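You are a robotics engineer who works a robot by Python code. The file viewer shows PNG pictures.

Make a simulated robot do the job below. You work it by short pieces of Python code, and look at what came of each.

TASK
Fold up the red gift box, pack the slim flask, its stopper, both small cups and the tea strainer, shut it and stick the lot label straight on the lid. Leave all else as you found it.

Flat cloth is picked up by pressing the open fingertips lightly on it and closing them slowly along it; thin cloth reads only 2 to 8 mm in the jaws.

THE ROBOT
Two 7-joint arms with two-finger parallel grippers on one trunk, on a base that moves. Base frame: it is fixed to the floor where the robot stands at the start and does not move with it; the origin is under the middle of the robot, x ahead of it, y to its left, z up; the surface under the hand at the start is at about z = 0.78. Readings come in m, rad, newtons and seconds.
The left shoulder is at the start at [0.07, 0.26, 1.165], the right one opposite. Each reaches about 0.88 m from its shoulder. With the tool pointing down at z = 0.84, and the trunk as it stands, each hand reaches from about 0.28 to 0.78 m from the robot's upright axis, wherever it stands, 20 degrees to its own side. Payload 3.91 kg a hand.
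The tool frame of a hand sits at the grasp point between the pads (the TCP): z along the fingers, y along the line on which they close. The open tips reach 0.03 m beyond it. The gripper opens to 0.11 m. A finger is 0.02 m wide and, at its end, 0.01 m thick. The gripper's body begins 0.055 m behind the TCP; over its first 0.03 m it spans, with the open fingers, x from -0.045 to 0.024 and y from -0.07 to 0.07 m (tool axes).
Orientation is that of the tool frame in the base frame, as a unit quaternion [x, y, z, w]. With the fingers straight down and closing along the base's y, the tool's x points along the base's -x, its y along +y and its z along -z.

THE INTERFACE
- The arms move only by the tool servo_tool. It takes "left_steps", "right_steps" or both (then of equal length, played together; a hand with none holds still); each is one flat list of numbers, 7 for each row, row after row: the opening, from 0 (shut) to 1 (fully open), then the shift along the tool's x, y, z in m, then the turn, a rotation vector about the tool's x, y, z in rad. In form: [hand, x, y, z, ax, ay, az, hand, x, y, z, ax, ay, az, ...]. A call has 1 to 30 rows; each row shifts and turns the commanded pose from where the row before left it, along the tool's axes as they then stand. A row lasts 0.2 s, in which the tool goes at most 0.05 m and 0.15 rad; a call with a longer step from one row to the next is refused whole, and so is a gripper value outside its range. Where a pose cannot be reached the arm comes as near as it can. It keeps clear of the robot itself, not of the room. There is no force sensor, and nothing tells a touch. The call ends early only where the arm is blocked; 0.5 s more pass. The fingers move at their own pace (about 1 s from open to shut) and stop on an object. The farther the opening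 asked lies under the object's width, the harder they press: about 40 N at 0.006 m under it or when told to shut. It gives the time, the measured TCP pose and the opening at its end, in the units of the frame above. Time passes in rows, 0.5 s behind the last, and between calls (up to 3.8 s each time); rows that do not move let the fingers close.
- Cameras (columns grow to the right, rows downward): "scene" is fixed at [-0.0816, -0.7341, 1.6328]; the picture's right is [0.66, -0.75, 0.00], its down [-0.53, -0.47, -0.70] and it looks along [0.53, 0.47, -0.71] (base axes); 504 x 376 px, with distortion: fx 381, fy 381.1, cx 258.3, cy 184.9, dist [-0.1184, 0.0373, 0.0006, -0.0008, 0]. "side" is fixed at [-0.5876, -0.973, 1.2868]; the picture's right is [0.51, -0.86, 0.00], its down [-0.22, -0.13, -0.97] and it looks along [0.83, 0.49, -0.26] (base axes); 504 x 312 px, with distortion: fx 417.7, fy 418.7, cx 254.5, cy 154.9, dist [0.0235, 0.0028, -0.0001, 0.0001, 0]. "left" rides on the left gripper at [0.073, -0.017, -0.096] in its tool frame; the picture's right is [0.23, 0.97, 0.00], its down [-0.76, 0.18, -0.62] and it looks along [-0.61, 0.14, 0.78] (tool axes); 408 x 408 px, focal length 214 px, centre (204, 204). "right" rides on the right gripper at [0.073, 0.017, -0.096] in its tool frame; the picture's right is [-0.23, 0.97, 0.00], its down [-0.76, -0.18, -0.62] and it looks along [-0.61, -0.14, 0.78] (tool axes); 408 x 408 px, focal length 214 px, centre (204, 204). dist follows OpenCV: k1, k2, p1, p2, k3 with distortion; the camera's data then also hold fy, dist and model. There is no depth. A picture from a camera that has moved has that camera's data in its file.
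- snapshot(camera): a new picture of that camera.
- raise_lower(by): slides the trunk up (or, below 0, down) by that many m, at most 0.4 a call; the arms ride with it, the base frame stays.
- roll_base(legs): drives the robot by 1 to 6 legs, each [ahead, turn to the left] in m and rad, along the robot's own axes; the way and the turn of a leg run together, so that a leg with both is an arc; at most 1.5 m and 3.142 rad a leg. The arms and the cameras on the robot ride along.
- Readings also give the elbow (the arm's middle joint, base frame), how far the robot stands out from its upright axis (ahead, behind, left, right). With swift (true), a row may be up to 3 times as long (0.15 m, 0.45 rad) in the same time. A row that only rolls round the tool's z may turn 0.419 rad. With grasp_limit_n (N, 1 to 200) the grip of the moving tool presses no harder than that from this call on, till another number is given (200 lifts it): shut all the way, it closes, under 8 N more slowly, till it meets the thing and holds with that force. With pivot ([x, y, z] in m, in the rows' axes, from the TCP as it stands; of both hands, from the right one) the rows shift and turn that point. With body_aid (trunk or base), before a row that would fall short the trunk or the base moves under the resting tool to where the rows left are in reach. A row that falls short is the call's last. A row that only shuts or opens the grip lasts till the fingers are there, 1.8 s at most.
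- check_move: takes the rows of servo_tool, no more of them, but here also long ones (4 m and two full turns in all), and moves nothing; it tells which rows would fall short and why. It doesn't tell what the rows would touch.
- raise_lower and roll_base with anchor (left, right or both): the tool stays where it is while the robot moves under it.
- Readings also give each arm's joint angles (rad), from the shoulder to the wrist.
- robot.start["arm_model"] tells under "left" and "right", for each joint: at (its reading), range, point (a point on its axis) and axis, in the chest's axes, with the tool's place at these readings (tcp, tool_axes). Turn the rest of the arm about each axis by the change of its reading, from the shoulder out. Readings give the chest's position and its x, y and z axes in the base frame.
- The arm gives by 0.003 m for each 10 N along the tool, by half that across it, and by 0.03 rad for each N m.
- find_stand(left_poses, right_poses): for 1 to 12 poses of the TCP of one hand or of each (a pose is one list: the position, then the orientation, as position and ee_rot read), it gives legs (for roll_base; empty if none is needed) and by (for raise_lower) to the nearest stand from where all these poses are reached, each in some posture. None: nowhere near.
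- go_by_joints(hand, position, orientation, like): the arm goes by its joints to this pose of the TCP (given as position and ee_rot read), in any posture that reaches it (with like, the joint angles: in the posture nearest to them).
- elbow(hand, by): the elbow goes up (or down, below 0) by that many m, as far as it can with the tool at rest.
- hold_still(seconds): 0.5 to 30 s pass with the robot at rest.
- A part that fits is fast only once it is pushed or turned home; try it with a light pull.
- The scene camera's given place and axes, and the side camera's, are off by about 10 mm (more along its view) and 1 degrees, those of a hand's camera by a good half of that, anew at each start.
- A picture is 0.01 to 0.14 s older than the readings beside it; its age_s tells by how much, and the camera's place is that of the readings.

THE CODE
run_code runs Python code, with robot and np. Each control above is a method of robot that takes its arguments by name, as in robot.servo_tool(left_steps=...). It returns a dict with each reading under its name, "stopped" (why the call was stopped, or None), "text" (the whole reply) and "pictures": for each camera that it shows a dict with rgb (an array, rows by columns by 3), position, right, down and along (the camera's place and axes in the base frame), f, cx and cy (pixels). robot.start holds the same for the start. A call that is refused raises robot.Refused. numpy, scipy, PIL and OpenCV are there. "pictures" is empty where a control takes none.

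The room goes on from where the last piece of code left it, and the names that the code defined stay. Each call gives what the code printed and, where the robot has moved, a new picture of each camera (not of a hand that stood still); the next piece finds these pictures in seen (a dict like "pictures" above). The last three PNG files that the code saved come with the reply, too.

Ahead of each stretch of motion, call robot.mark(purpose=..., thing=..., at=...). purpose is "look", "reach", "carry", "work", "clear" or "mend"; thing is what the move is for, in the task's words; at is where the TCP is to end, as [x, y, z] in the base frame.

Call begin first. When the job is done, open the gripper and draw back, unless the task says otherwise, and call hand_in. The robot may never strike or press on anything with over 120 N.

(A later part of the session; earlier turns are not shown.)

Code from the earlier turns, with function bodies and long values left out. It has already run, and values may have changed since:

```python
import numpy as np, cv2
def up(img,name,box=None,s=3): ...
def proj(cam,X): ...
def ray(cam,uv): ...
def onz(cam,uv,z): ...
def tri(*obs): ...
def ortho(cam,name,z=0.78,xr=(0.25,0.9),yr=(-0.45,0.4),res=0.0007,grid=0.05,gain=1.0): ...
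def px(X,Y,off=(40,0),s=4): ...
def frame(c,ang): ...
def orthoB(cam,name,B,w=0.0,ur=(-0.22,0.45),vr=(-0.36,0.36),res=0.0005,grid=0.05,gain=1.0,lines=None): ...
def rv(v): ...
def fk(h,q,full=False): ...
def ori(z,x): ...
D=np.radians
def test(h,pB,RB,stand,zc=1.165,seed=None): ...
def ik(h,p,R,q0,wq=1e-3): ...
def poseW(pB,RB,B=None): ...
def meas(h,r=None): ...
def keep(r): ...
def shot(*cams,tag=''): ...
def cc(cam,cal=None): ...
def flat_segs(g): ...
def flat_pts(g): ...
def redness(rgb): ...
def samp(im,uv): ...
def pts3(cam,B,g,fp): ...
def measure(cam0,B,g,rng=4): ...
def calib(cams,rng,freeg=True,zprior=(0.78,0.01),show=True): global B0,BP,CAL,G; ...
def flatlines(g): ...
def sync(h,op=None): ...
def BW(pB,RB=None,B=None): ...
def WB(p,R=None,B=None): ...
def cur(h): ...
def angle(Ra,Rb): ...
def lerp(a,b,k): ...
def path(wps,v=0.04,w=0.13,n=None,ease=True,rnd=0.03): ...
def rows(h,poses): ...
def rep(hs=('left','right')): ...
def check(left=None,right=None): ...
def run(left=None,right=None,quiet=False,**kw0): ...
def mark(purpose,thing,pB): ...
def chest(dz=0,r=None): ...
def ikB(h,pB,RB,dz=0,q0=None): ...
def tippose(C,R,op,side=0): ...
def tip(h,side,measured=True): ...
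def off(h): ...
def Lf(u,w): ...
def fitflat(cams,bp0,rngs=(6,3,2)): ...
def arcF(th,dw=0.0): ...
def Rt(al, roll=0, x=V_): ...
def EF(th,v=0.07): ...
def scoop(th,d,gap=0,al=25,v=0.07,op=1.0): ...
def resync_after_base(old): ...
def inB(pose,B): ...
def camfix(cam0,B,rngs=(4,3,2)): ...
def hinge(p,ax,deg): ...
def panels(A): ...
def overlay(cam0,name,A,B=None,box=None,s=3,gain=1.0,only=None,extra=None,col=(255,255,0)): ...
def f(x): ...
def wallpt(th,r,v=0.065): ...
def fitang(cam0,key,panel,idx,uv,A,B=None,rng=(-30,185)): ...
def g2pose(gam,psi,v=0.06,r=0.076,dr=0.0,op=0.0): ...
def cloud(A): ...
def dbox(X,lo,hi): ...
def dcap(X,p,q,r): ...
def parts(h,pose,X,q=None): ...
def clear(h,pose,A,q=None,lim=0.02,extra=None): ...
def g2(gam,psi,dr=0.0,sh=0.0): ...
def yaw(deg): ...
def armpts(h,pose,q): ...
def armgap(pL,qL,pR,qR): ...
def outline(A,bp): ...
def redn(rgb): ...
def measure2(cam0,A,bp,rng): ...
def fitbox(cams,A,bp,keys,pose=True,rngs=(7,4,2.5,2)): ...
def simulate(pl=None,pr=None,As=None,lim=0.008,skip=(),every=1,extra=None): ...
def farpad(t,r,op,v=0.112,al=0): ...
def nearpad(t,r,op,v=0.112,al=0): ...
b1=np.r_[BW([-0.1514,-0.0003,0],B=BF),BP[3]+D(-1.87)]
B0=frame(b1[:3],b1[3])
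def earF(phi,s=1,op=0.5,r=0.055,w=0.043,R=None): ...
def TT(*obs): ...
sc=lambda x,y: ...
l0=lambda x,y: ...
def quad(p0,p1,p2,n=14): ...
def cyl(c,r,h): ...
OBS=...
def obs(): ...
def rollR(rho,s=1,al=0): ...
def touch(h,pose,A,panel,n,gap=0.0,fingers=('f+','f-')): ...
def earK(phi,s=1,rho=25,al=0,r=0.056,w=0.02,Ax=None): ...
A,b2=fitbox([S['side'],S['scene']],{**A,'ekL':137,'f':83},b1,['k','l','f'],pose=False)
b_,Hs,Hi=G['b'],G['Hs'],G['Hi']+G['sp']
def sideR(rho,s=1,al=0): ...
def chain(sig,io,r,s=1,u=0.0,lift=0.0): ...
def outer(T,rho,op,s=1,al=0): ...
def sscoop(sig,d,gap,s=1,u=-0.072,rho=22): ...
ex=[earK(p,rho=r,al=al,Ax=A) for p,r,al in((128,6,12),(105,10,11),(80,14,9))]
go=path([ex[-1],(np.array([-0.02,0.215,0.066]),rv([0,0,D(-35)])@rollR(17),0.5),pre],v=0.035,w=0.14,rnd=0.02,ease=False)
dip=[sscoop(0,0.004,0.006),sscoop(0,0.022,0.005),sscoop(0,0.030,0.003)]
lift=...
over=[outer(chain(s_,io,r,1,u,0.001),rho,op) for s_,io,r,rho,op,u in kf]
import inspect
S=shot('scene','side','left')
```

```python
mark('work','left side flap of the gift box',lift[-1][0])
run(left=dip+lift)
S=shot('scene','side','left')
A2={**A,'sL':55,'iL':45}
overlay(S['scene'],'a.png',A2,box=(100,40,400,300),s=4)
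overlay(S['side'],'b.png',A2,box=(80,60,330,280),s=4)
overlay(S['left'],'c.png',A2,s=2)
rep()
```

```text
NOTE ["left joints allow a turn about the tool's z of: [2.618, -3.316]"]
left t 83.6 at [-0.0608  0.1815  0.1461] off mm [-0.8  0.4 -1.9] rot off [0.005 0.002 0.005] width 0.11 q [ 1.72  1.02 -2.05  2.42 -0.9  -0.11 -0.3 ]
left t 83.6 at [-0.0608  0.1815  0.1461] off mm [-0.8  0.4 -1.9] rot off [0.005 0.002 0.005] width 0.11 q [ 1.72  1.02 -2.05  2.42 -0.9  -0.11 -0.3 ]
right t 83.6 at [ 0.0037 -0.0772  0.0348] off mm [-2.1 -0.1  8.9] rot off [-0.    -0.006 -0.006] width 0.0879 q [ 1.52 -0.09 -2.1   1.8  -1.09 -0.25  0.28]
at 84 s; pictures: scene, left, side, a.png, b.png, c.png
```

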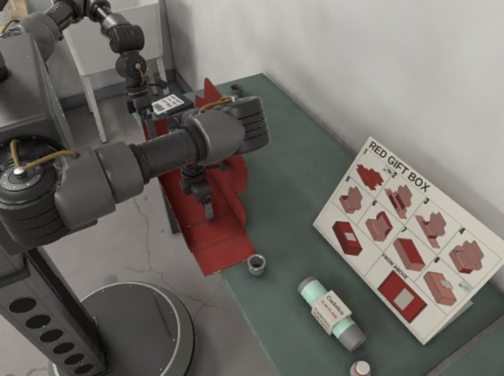

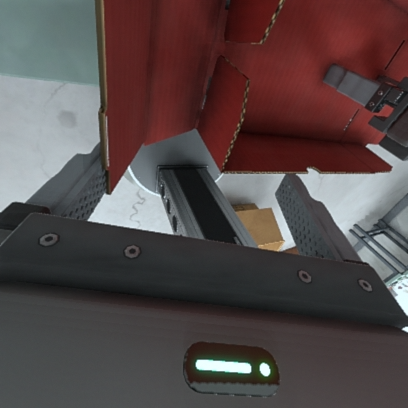

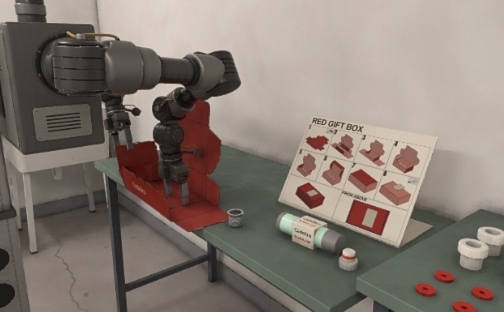

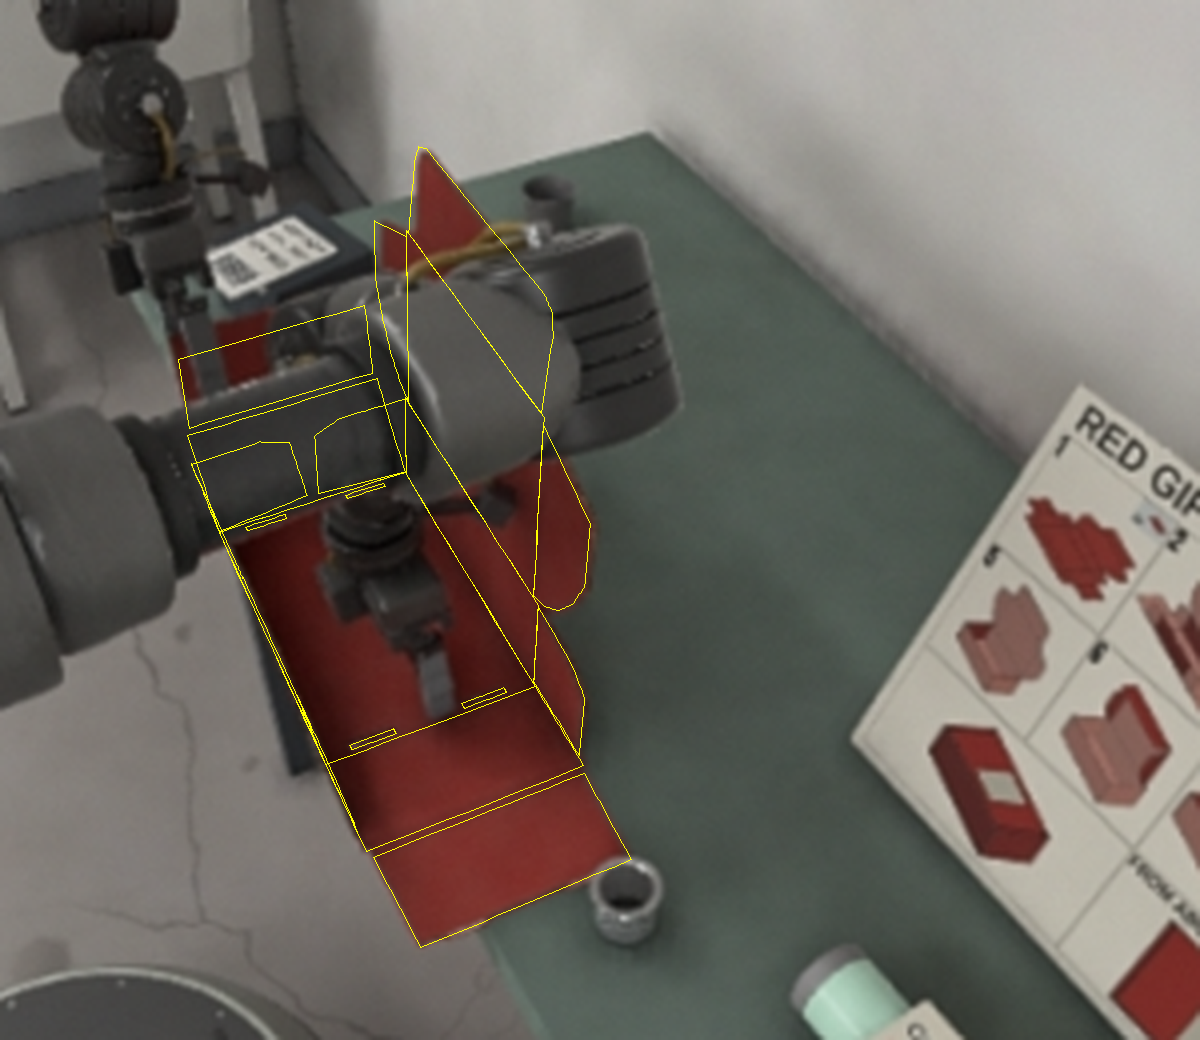

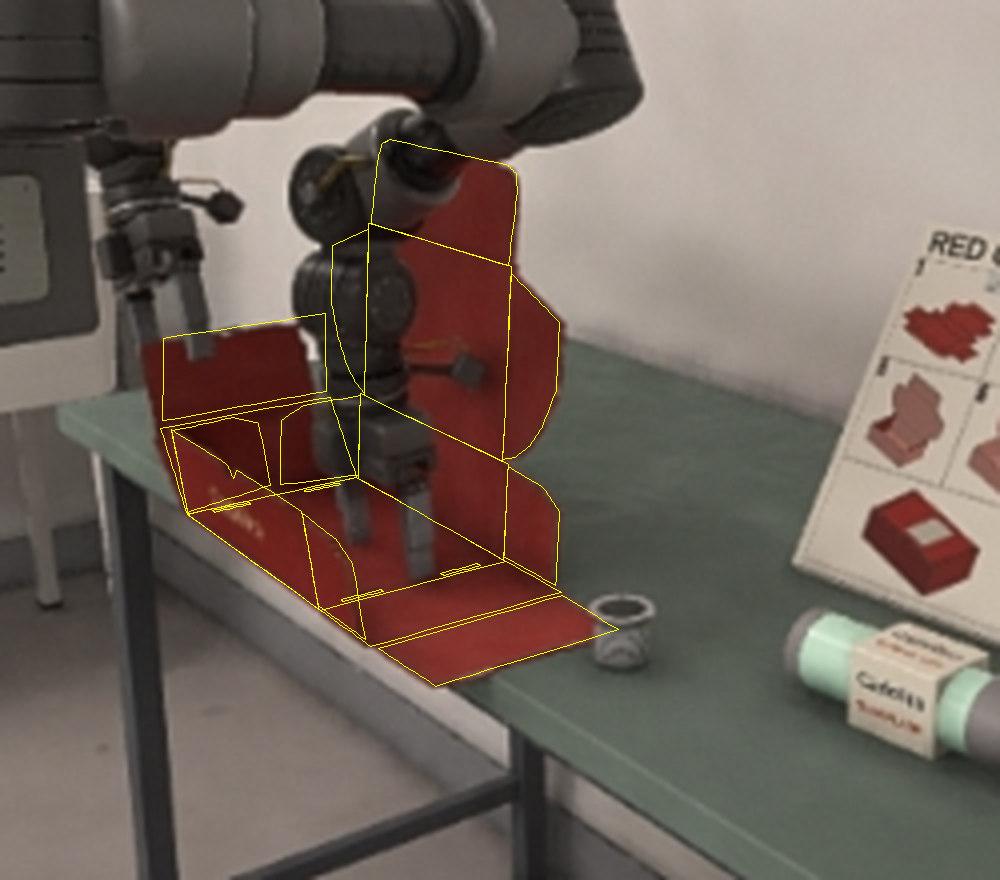

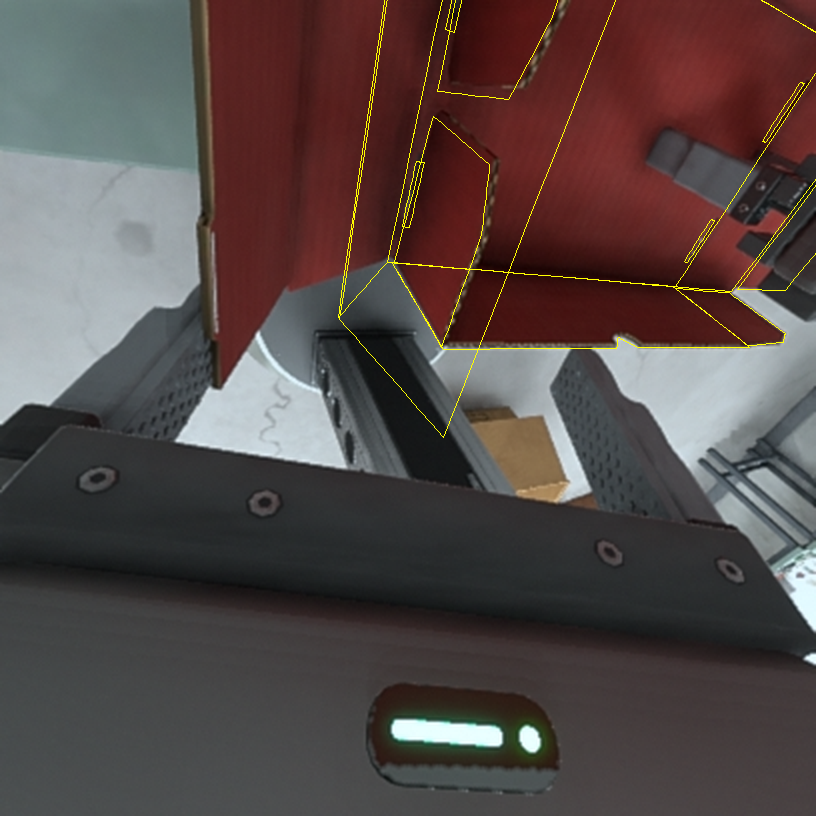

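```python
A2={**A,'sL':40,'iL':33}
A3,_=fitbox([S['left'],S['side']],A2,b1,['sL','iL'],pose=False,rngs=(12,7,4,2.5))
overlay(S['left'],'c.png',A3,s=2)
overlay(S['side'],'b.png',A3,box=(80,60,330,280),s=4)
print(chain(A3['sL'],A3['iL'],Hi))
print(tip('left',-1))
```

```text
fit [('left', 76), ('side', 172)] at [-0.1514 -0.0003] turn -1.87 {'sL': '37.6+-0.5', 'iL': '30.2+-0.7'}
[0.         0.23140597 0.12897539]
[-0.06113235  0.22145905  0.0979026 ]
at 84 s; pictures: c.png, b.png
```

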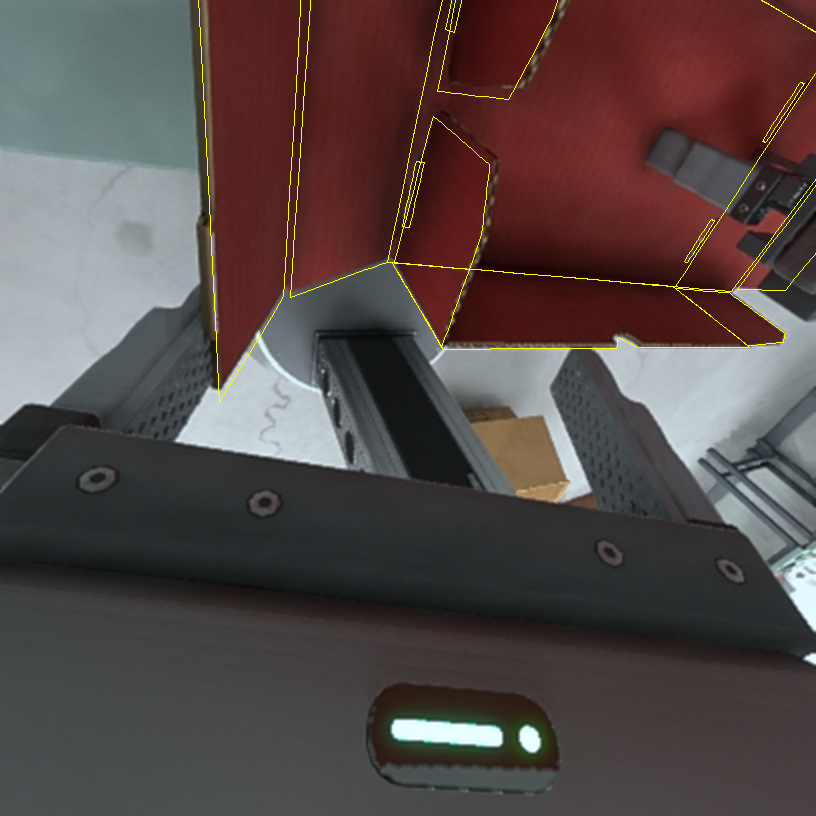

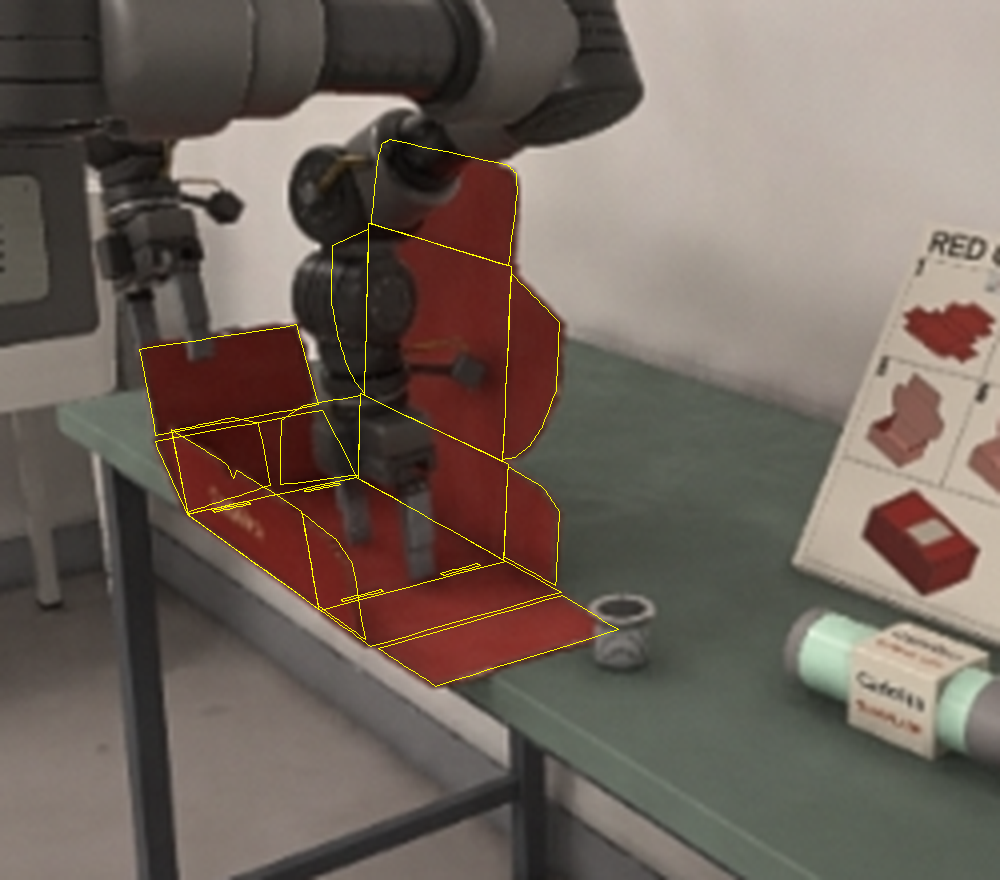

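```python
mark('work','left side flap of the gift box',over[-1][0])
run(left=over)
S=shot('scene','side','left')
A2={**A,'sL':90,'iL':76}
overlay(S['scene'],'a.png',A2,box=(100,40,400,300),s=4)
overlay(S['side'],'b.png',A2,box=(80,60,330,280),s=4)
overlay(S['left'],'c.png',A2,s=2)
rep()
```

```text
NOTE ["left joints allow a turn about the tool's z of: [3.142, -2.793]"]
left t 85.4 at [-0.0294  0.0651  0.1289] off mm [-1.4 -2.  -0.3] rot off [0.004 0.004 0.006] width 0.0402 q [ 1.7   0.47 -2.01  2.31 -0.98 -0.2   0.14]
left t 85.4 at [-0.0294  0.0651  0.1289] off mm [-1.4 -2.  -0.3] rot off [0.004 0.004 0.006] width 0.0402 q [ 1.7   0.47 -2.01  2.31 -0.98 -0.2   0.14]
right t 85.4 at [ 0.0037 -0.0772  0.0349] off mm [-2.1 -0.1  9. ] rot off [-0.002 -0.009 -0.006] width 0.0879 q [ 1.53 -0.09 -2.1   1.81 -1.1  -0.25  0.29]
at 85 s; pictures: scene, left, side, a.png, b.png, c.png
```

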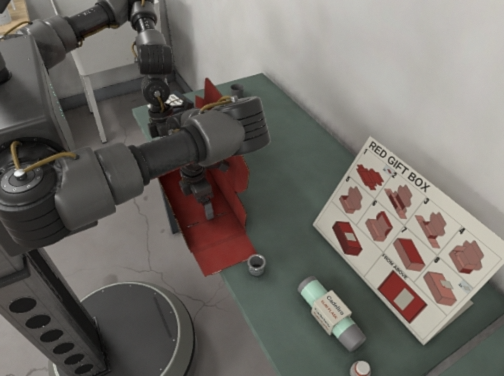

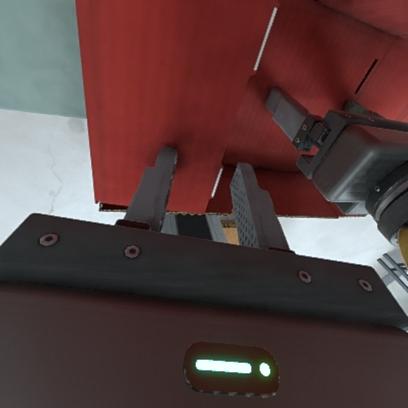

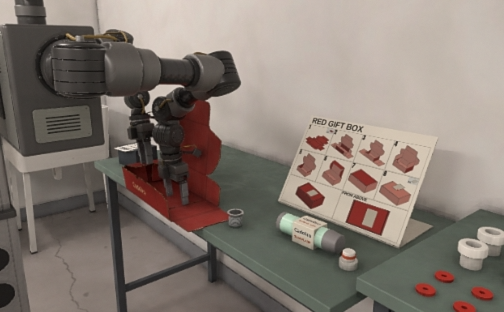

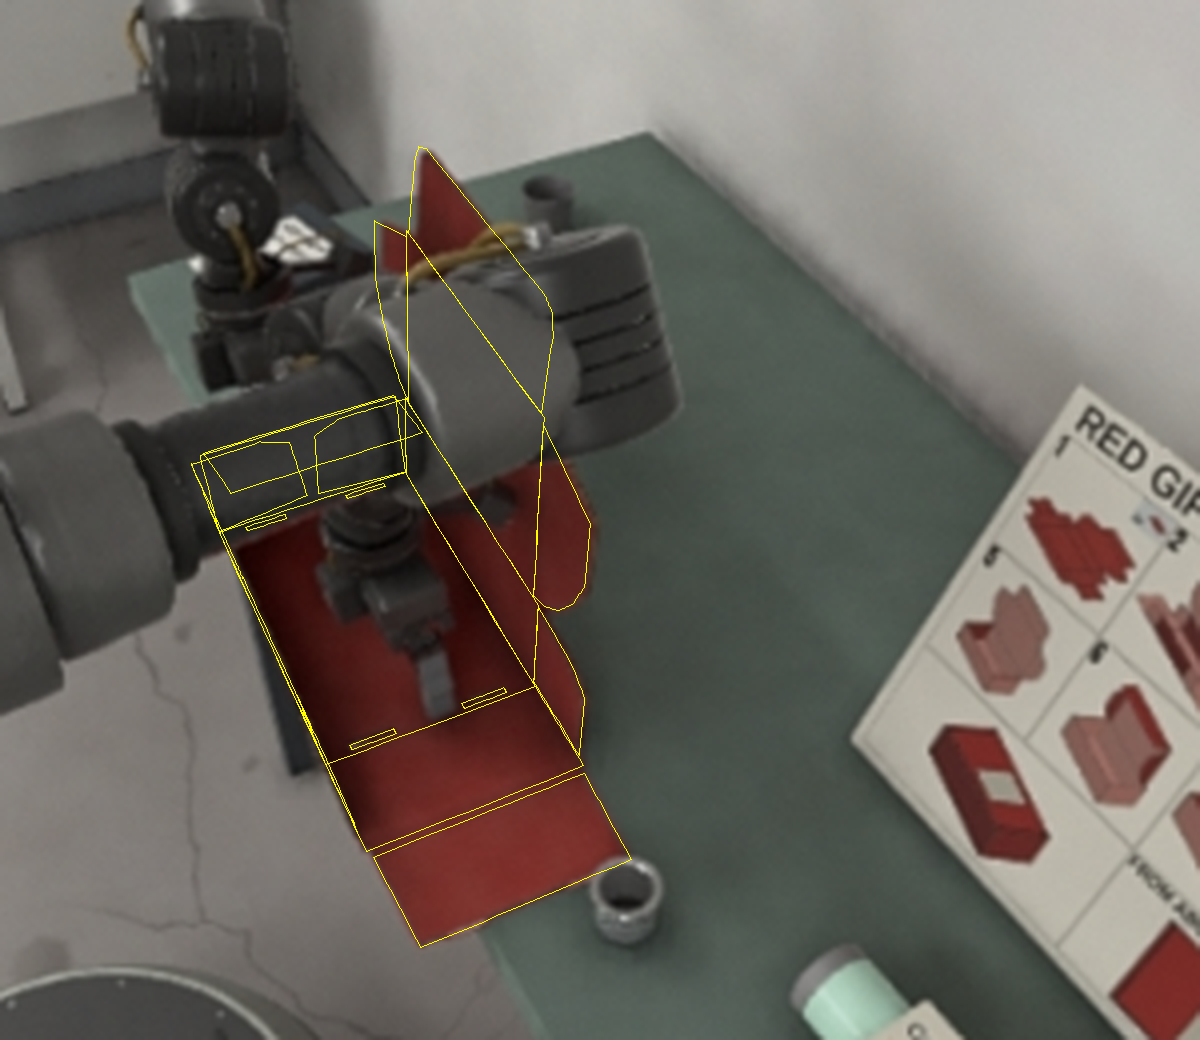

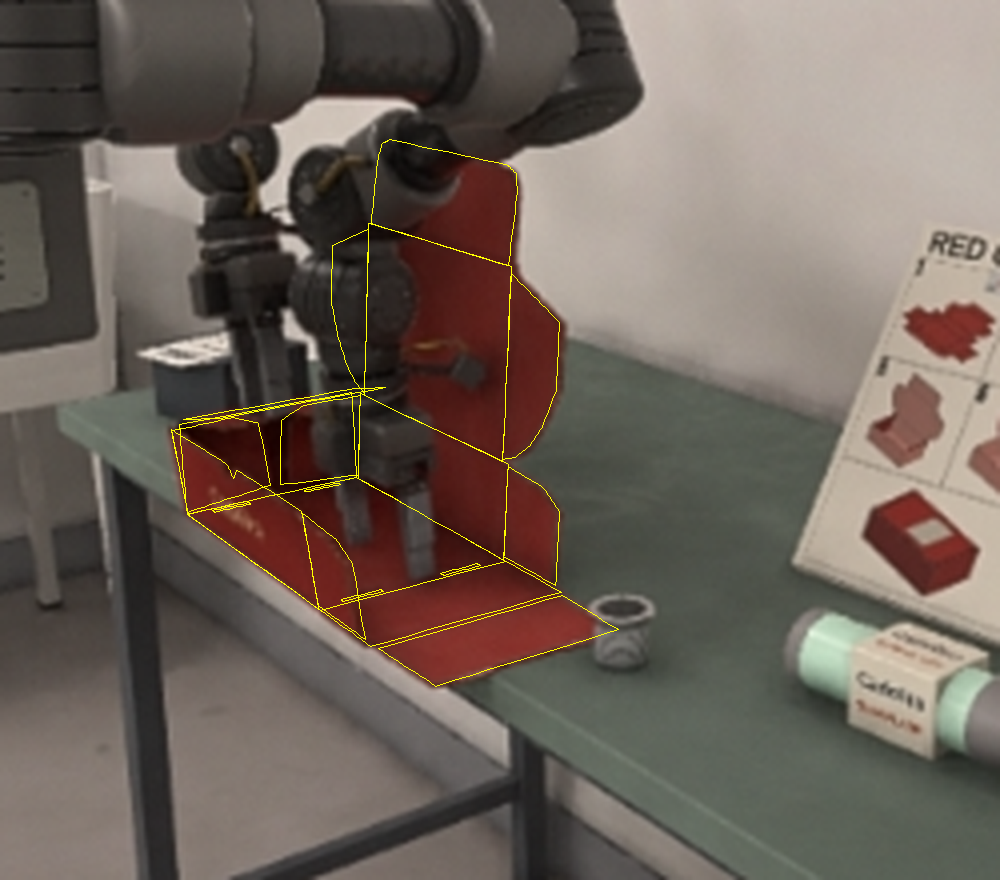

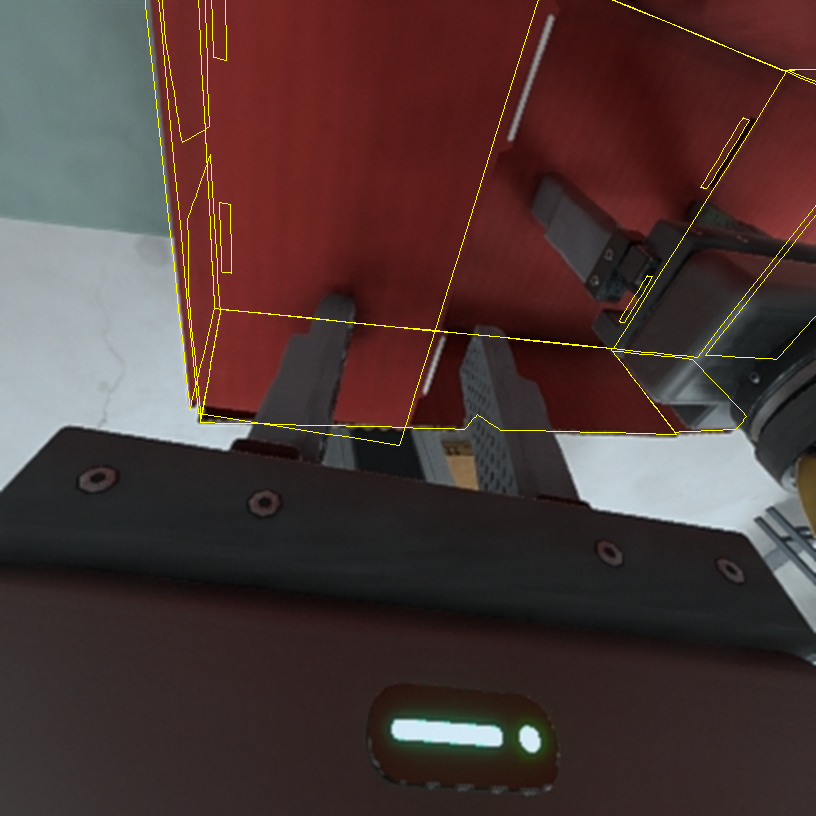

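```python
A3,b3=fitbox([S['left'],S['side'],S['scene']],{**A,'sL':90,'iL':80},b1,['sL','iL','f','k'],pose=True)
overlay(S['left'],'c.png',A3,B=frame(b3[:3],b3[3]),s=2)
```

```text
fit [('left', 26), ('side', 185), ('scene', 129)] at [-0.1505  0.0002] turn -2.10 {'sL': '64.6+-3.2', 'iL': '129.5+-21.8', 'f': '83.2+-0.4', 'k': '84.1+-0.1'}
at 85 s; pictures: c.png
```

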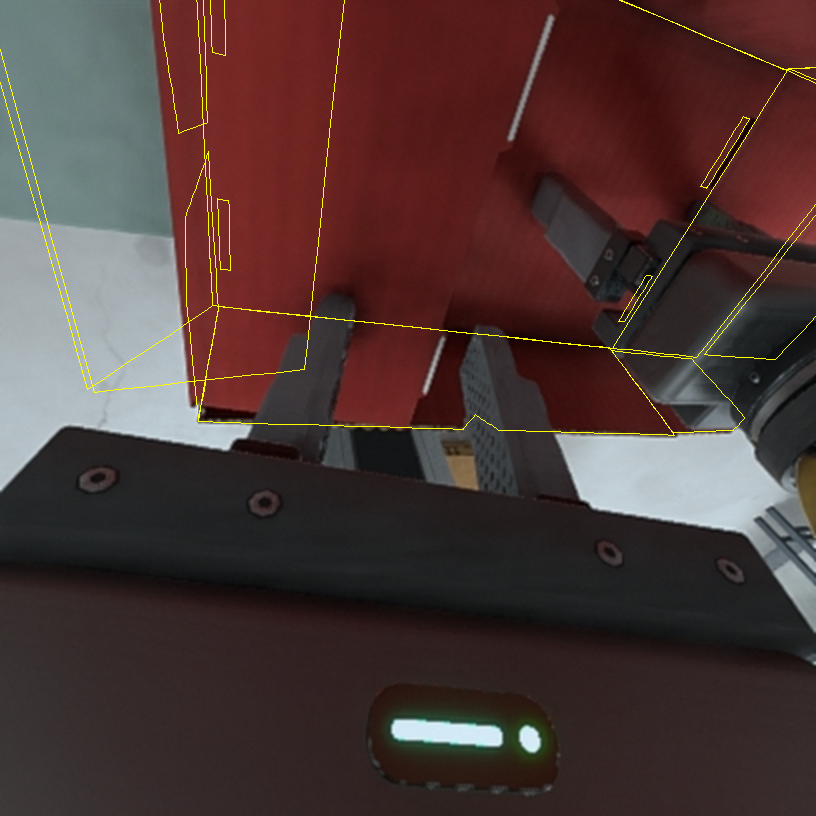

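```python
def roll_in(psi,r,rho,op,s=1,u=-0.028,push=0.0):
    R=sideR(rho,s);q=D(180+psi);n=np.array([0,s*np.sin(q),-np.cos(q)])
    C=chain(90,90+psi,r,s,u,lift=0.0008-push)
    Tp=C+s*0.009*R[:,1]*np.clip((psi+20)/40,0,1)          # pad tip lies 9 mm inside the finger's outer corner
    return outer(Tp,rho,op,s)
keys=[(3,0.056,10,0.34),(20,0.058,7,0.32),(38,0.061,3,0.3),(55,0.064,-1,0.3),(70,0.067,-5,0.3),(82,0.070,-8,0.3),(89,0.072,-10,0.3)]
pl=[roll_in(*k) for k in keys]
As=[{**A,'sL':90,'iL':90+k[0]} for k in keys]
print(cur('left')[0],tip('left',-1,False))
for p in pl: print(np.round(p[0],4),np.round(p[0]+0.03*p[1][:,2]-p[2]*0.055*p[1][:,1],4))
simulate(pl,None,As,lim=0.008)
check(left=pl)
```

```text
[-0.028       0.06704801  0.12926201] [-0.028       0.07988432  0.09550939]
[-0.028   0.0603  0.1191] [-0.028   0.0735  0.0863]
[-0.028   0.0561  0.1025] [-0.028   0.0699  0.0706]
[-0.028   0.0598  0.0838] [-0.028   0.0747  0.053 ]
[-0.028   0.0672  0.0674] [-0.028   0.0842  0.0377]
[-0.028   0.0773  0.0548] [-0.028   0.0964  0.0263]
[-0.028   0.0877  0.0464] [-0.028   0.1082  0.019 ]
[-0.028   0.0945  0.0423] [-0.028   0.116   0.0156]
0 gap 0.026  l [-0.028  0.06   0.119] [(1, 'f-', 'iL')]
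1 gap 0.021  l [-0.028  0.056  0.103] [(3, 'f-', 'iL')]
2 gap 0.017  l [-0.028  0.06   0.084] [(2, 'f-', 'iL')]
3 gap 0.006  l [-0.028  0.067  0.067] [(1, 'f-', 'iL')]
4 gap 0.002  l [-0.028  0.077  0.055] [(2, 'f-', 'iL')]
5 gap 0.004  l [-0.028  0.088  0.046] [(0, 'f-', 'iL')]
6 gap 0.007  l [-0.028  0.095  0.042] [(-1, 'f-', 'iL'), (2, 'f-', 'efL'), (5, 'f-', 'sL'), (8, 'f+', 'base')]
CHECK: every row is in reach
at 85 s; pictures: scene, side
```

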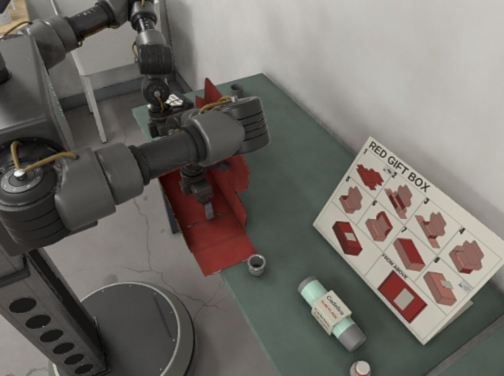

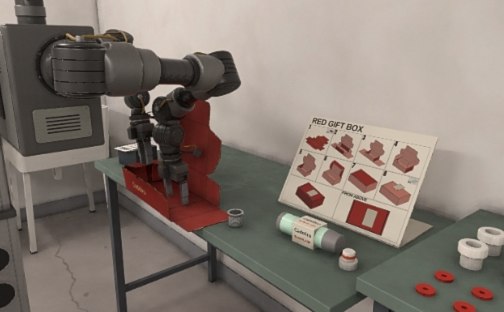

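```python
keys=[(3,0.055,11,0.24),(20,0.057,9,0.1),(38,0.060,7,0),(55,0.064,4,0),(70,0.067,0,0),(81,0.070,-4,0),(88,0.072,-8,0)]
pl=[roll_in(*k) for k in keys]
As=[{**A,'sL':90,'iL':90+k[0]} for k in keys]
simulate(pl,None,As,lim=0.008)
```

```text
0 gap 0.035  l [-0.028  0.067  0.118] [(1, 'f-', 'iL')]
1 gap 0.037  l [-0.028  0.07   0.102] [(2, 'f-', 'iL')]
2 gap 0.036  l [-0.028  0.079  0.084] [(2, 'f-', 'iL')]
3 gap 0.029  l [-0.028  0.086  0.068] [(1, 'f-', 'iL')]
4 gap 0.027  l [-0.028  0.096  0.057] [(1, 'f-', 'iL')]
5 gap 0.027  l [-0.028  0.105  0.05 ] [(-1, 'f-', 'iL')]
6 gap 0.026  l [-0.028  0.111  0.046] [(-2, 'f-', 'iL'), (2, 'f-', 'efL'), (5, 'f-', 'sL')]
at 85 s; pictures: none, as the robot has not moved
```

```python
mark('work','left inner flap of the gift box',pl[5][0])
run(left=pl[:6])
S=shot('scene','side','left','right')
A2=As[5]
overlay(S['side'],'b.png',A2,box=(80,100,260,250),s=6,gain=1.4)
overlay(S['left'],'c.png',A2,s=2,gain=1.3)
overlay(S['right'],'a.png',A2,s=2,gain=1.3)
rep()
```

```text
NOTE ["left joints allow a turn about the tool's z of: [3.142, -2.793]"]
left t 87.1 at [-0.0284  0.1001  0.0521] off mm [-0.4 -4.9  2.3] rot off [-0.007 -0.001  0.002] width 0.0001 q [ 1.58  0.3  -2.15  2.15 -1.14 -0.29  0.19]
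left t 87.1 at [-0.0284  0.1001  0.0521] off mm [-0.4 -4.9  2.3] rot off [-0.007 -0.001  0.002] width 0.0001 q [ 1.58  0.3  -2.15  2.15 -1.14 -0.29  0.19]
right t 87.1 at [ 0.0036 -0.0772  0.0349] off mm [-2.2 -0.1  9. ] rot off [ 0.    -0.01  -0.006] width 0.0879 q [ 1.53 -0.09 -2.1   1.81 -1.1  -0.25  0.29]
at 87 s; pictures: scene, left, side, b.png, c.png, a.png
```

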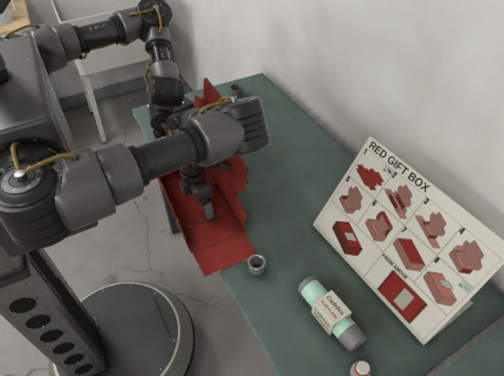

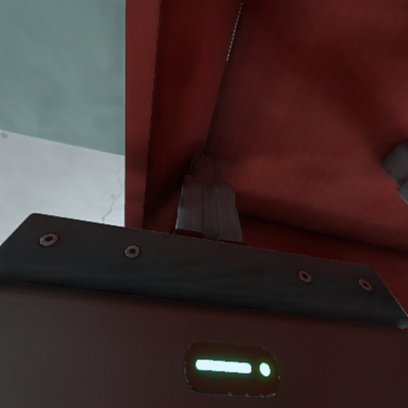

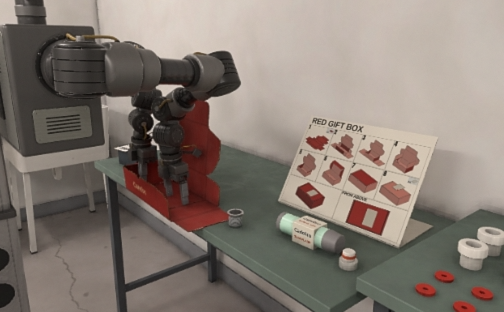

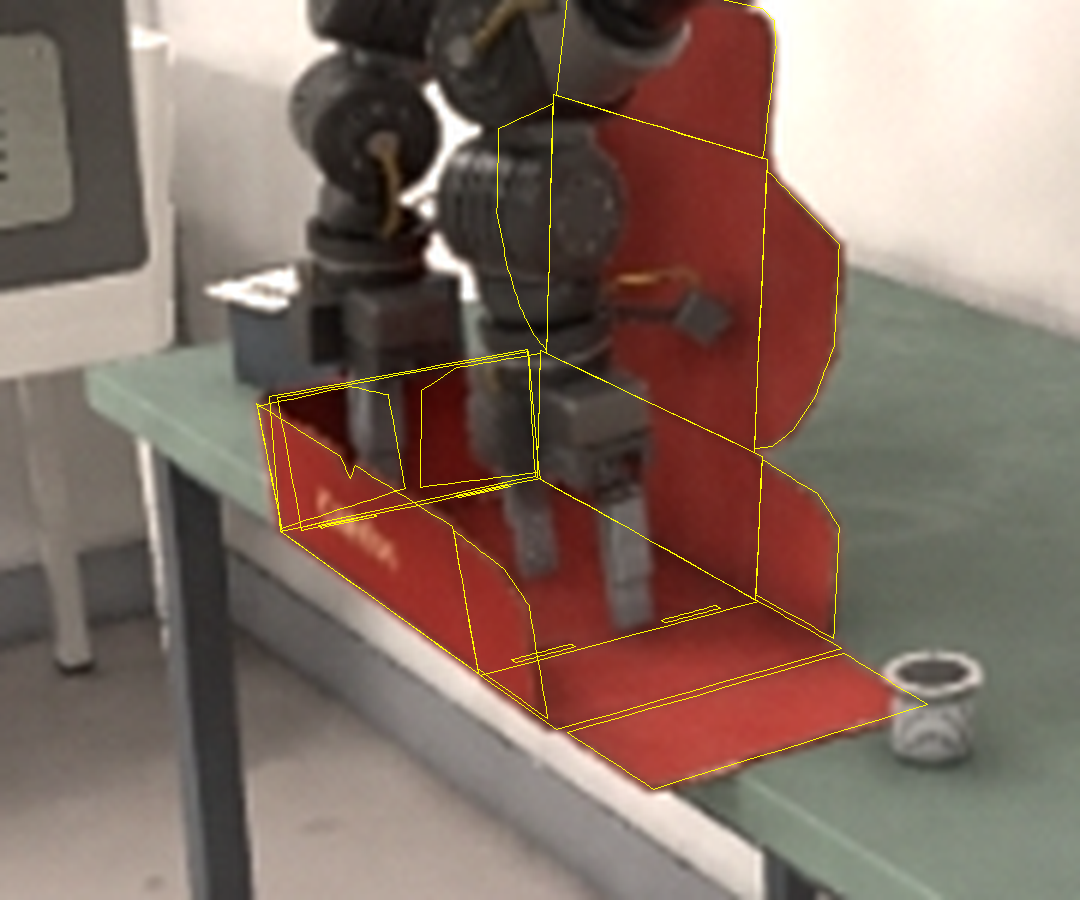

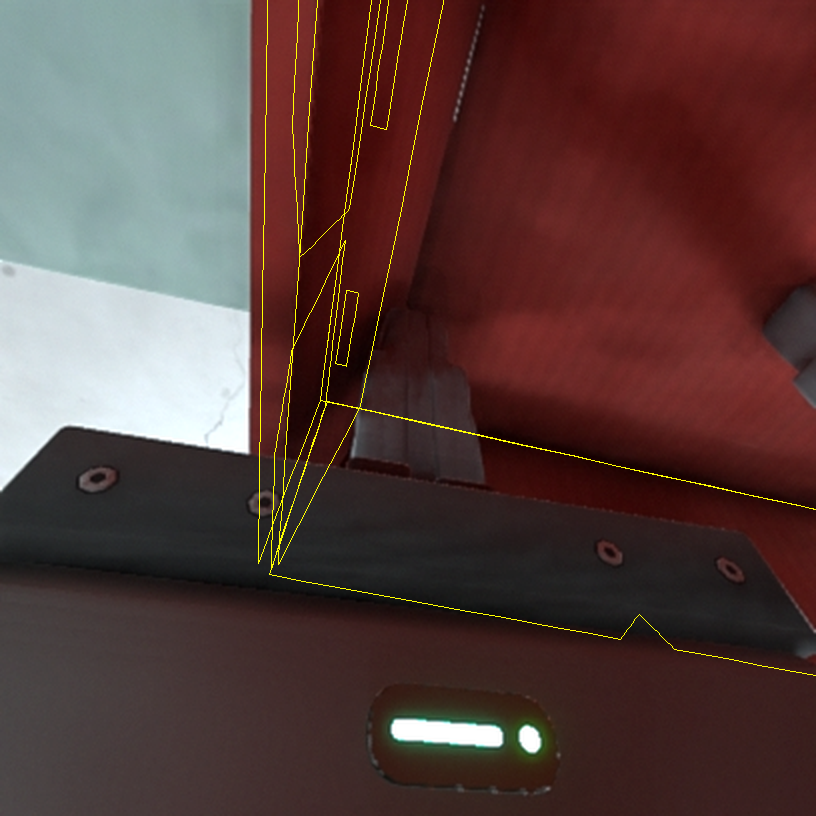

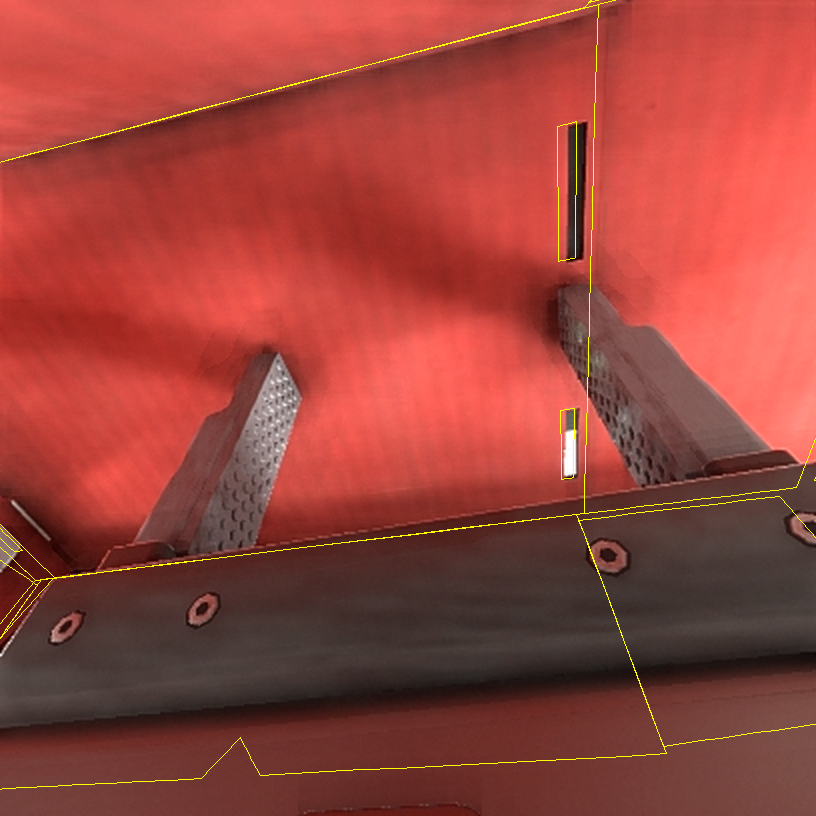

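```python
def gam(img,g=0.55,k=1.0): return np.clip(255*(img/255.*k)**g,0,255).astype(np.uint8)
up(gam(S['left']['rgb']),'a.png',box=(100,0,300,260),s=4)
up(gam(S['right']['rgb'],0.7),'b.png',box=(0,200,110,340),s=8)
up(gam(S['side']['rgb'],0.6),'c.png',box=(110,135,190,200),s=12)
cl=cc(S['left']);print(WB(cl['position']))
for uv in [(228,60),(242,3),(125,100),(125,10),(156,10),(150,120)]:
    d=B0[1].T@ray(cl,uv);p=WB(cl['position'])
    print(uv,[np.round(p+d*(w-p[2])/d[2],4) for w in (0.002,0.008,0.084)])
```

```text
[0.04349995 0.11030744 0.15197425]
(228, 60) [array([0.0337, 0.1043, 0.002 ]), array([0.0341, 0.1045, 0.008 ]), array([0.039 , 0.1076, 0.084 ])]
(242, 3) [array([0.0585, 0.1044, 0.002 ]), array([0.0579, 0.1046, 0.008 ]), array([0.0503, 0.1076, 0.084 ])]
(125, 100) [array([-0.003 ,  0.1639,  0.002 ]), array([-0.0011,  0.1618,  0.008 ]), array([0.0224, 0.1346, 0.084 ])]
(125, 10) [array([0.0424, 0.1638, 0.002 ]), array([0.0424, 0.1617, 0.008 ]), array([0.043 , 0.1346, 0.084 ])]
(156, 10) [array([0.046 , 0.1475, 0.002 ]), array([0.0459, 0.146 , 0.008 ]), array([0.0447, 0.1272, 0.084 ])]
(150, 120) [array([-0.0119,  0.1467,  0.002 ]), array([-0.0097,  0.1452,  0.008 ]), array([0.0184, 0.1268, 0.084 ])]
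at 87 s; pictures: a.png, b.png, c.png
```

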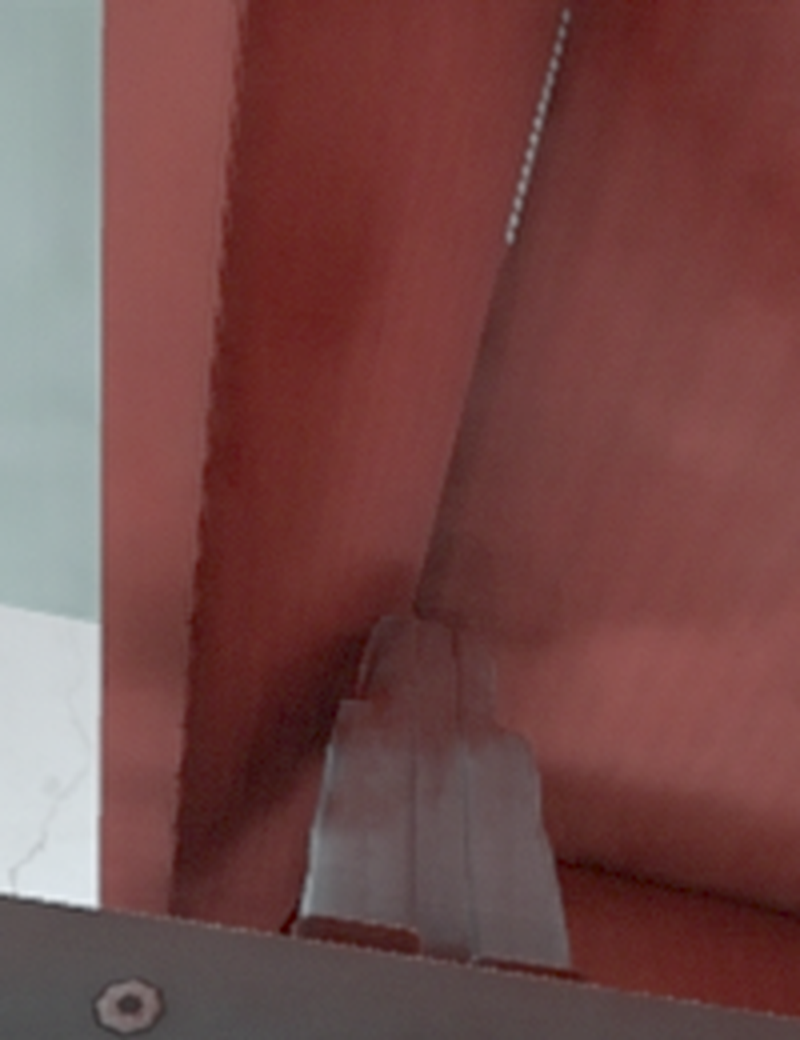

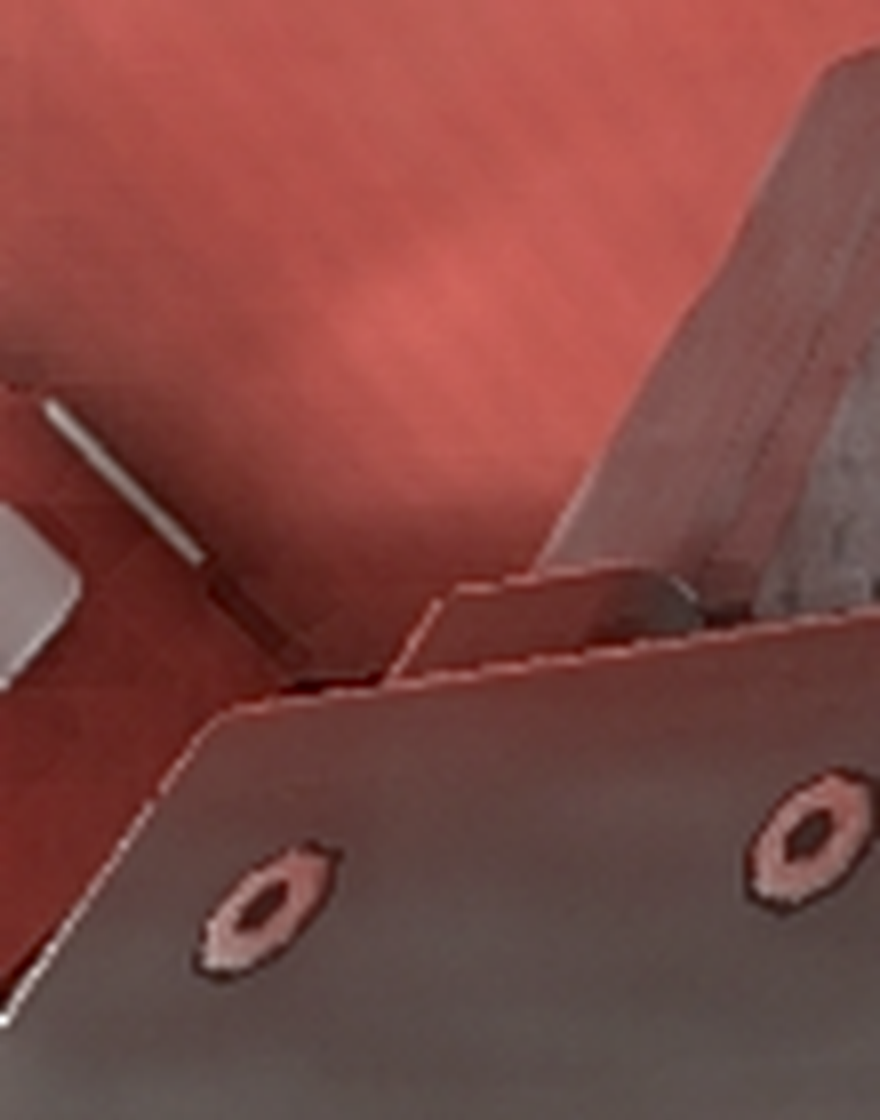

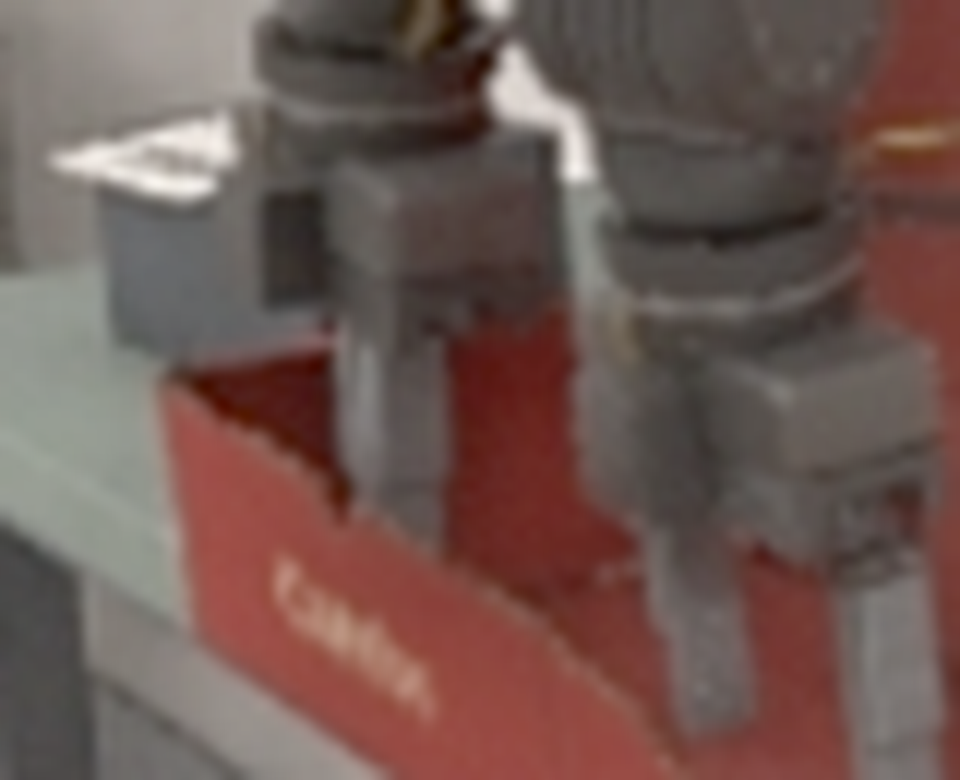

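```python
cr=cc(S['right']);p=WB(cr['position'])
for uv in [px(48,402,(0,200),8),px(203,562,(0,200),8)]:
    d=B0[1].T@ray(cr,uv)
    print(uv,[np.round(p+d*(v-p[1])/d[1],4) for v in (0.100,0.1043,0.108)])
for uv in [(284,62),(293,62),(284,130),(293,130)]:
    d=B0[1].T@ray(cr,uv);print('slot',np.round(p+d*(0.0015-p[2])/d[2],4))
pl2=[tippose([-0.028,0.1115,0.014],sideR(-7),0),tippose([-0.028,0.1165,0.011],sideR(-9),0),tippose([-0.028,0.1195,0.010],sideR(-10),0)]
simulate(pl2,None,[{**A,'sL':90,'iL':x} for x in(172,177,180)],lim=0.012)
print(tip('left',0,False),tip('left',0))
```

```text
[  6.0625 250.3125] [array([-0.0272,  0.1   ,  0.0046]), array([-0.0293,  0.1043,  0.0018]), array([-0.0312,  0.108 , -0.0007])]
[ 25.4375 270.3125] [array([-0.0524,  0.1   ,  0.0046]), array([-0.0551,  0.1043,  0.0018]), array([-0.0574,  0.108 , -0.0006])]
slot [ 0.06   -0.1262  0.0015]
slot [ 0.0592 -0.1305  0.0015]
slot [ 0.0266 -0.1262  0.0015]
slot [ 0.0256 -0.1312  0.0015]
0 gap 0.024  l [-0.028  0.108  0.044] [(-3, 'f-', 'iL'), (5, 'f-', 'efL'), (6, 'f+', 'iL'), (8, 'f-', 'sL')]
1 gap 0.025  l [-0.028  0.112  0.041] [(-3, 'f-', 'iL'), (1, 'f-', 'efL'), (4, 'f-', 'sL'), (7, 'f+', 'iL')]
2 gap 0.026  l [-0.028  0.114  0.04 ] [(-3, 'f-', 'iL'), (-1, 'f-', 'efL'), (1, 'f-', 'sL'), (7, 'f+', 'iL')]
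[-0.028       0.10706856  0.01988355] [-0.02834897  0.1019769   0.02217613]
at 87 s; pictures: none, as the robot has not moved
```

```python
pl2=[tippose([-0.027,0.1115,0.015],sideR(-7),0),tippose([-0.026,0.1165,0.012],sideR(-9),0),tippose([-0.025,0.1205,0.011],sideR(-10),0)]
mark('work','left inner flap of the gift box',pl2[-1][0])
run(left=pl2)
S=shot('scene','side','left','right')
A2={**A,'sL':90,'iL':180}
overlay(S['side'],'b.png',A2,box=(80,100,260,250),s=6,gain=1.4)
overlay(S['left'],'c.png',A2,s=2,gain=1.5)
overlay(S['right'],'a.png',A2,s=2,gain=1.1)
rep();print(tip('left',0))
```

```text
NOTE ["left joints allow a turn about the tool's z of: [3.142, -2.793]"]
left t 88.0 at [-0.0281  0.1013  0.0501] off mm [ -3.1 -14.    9.6] rot off [-0.02   0.001 -0.005] width 0.0001 q [ 1.56  0.23 -2.18  2.1  -1.18 -0.27  0.22]
left t 88.0 at [-0.0281  0.1013  0.0501] off mm [ -3.1 -14.    9.6] rot off [-0.02   0.001 -0.005] width 0.0001 q [ 1.56  0.23 -2.18  2.1  -1.18 -0.27  0.22]
right t 88.0 at [ 0.0041 -0.0763  0.0334] off mm [-1.7  0.8  7.5] rot off [ 0.002 -0.01   0.001] width 0.0872 q [ 1.51 -0.1  -2.11  1.78 -1.09 -0.26  0.27]
[-0.02806448  0.10589014  0.02047444]
at 88 s; pictures: scene, left, side, b.png, c.png, a.png
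```

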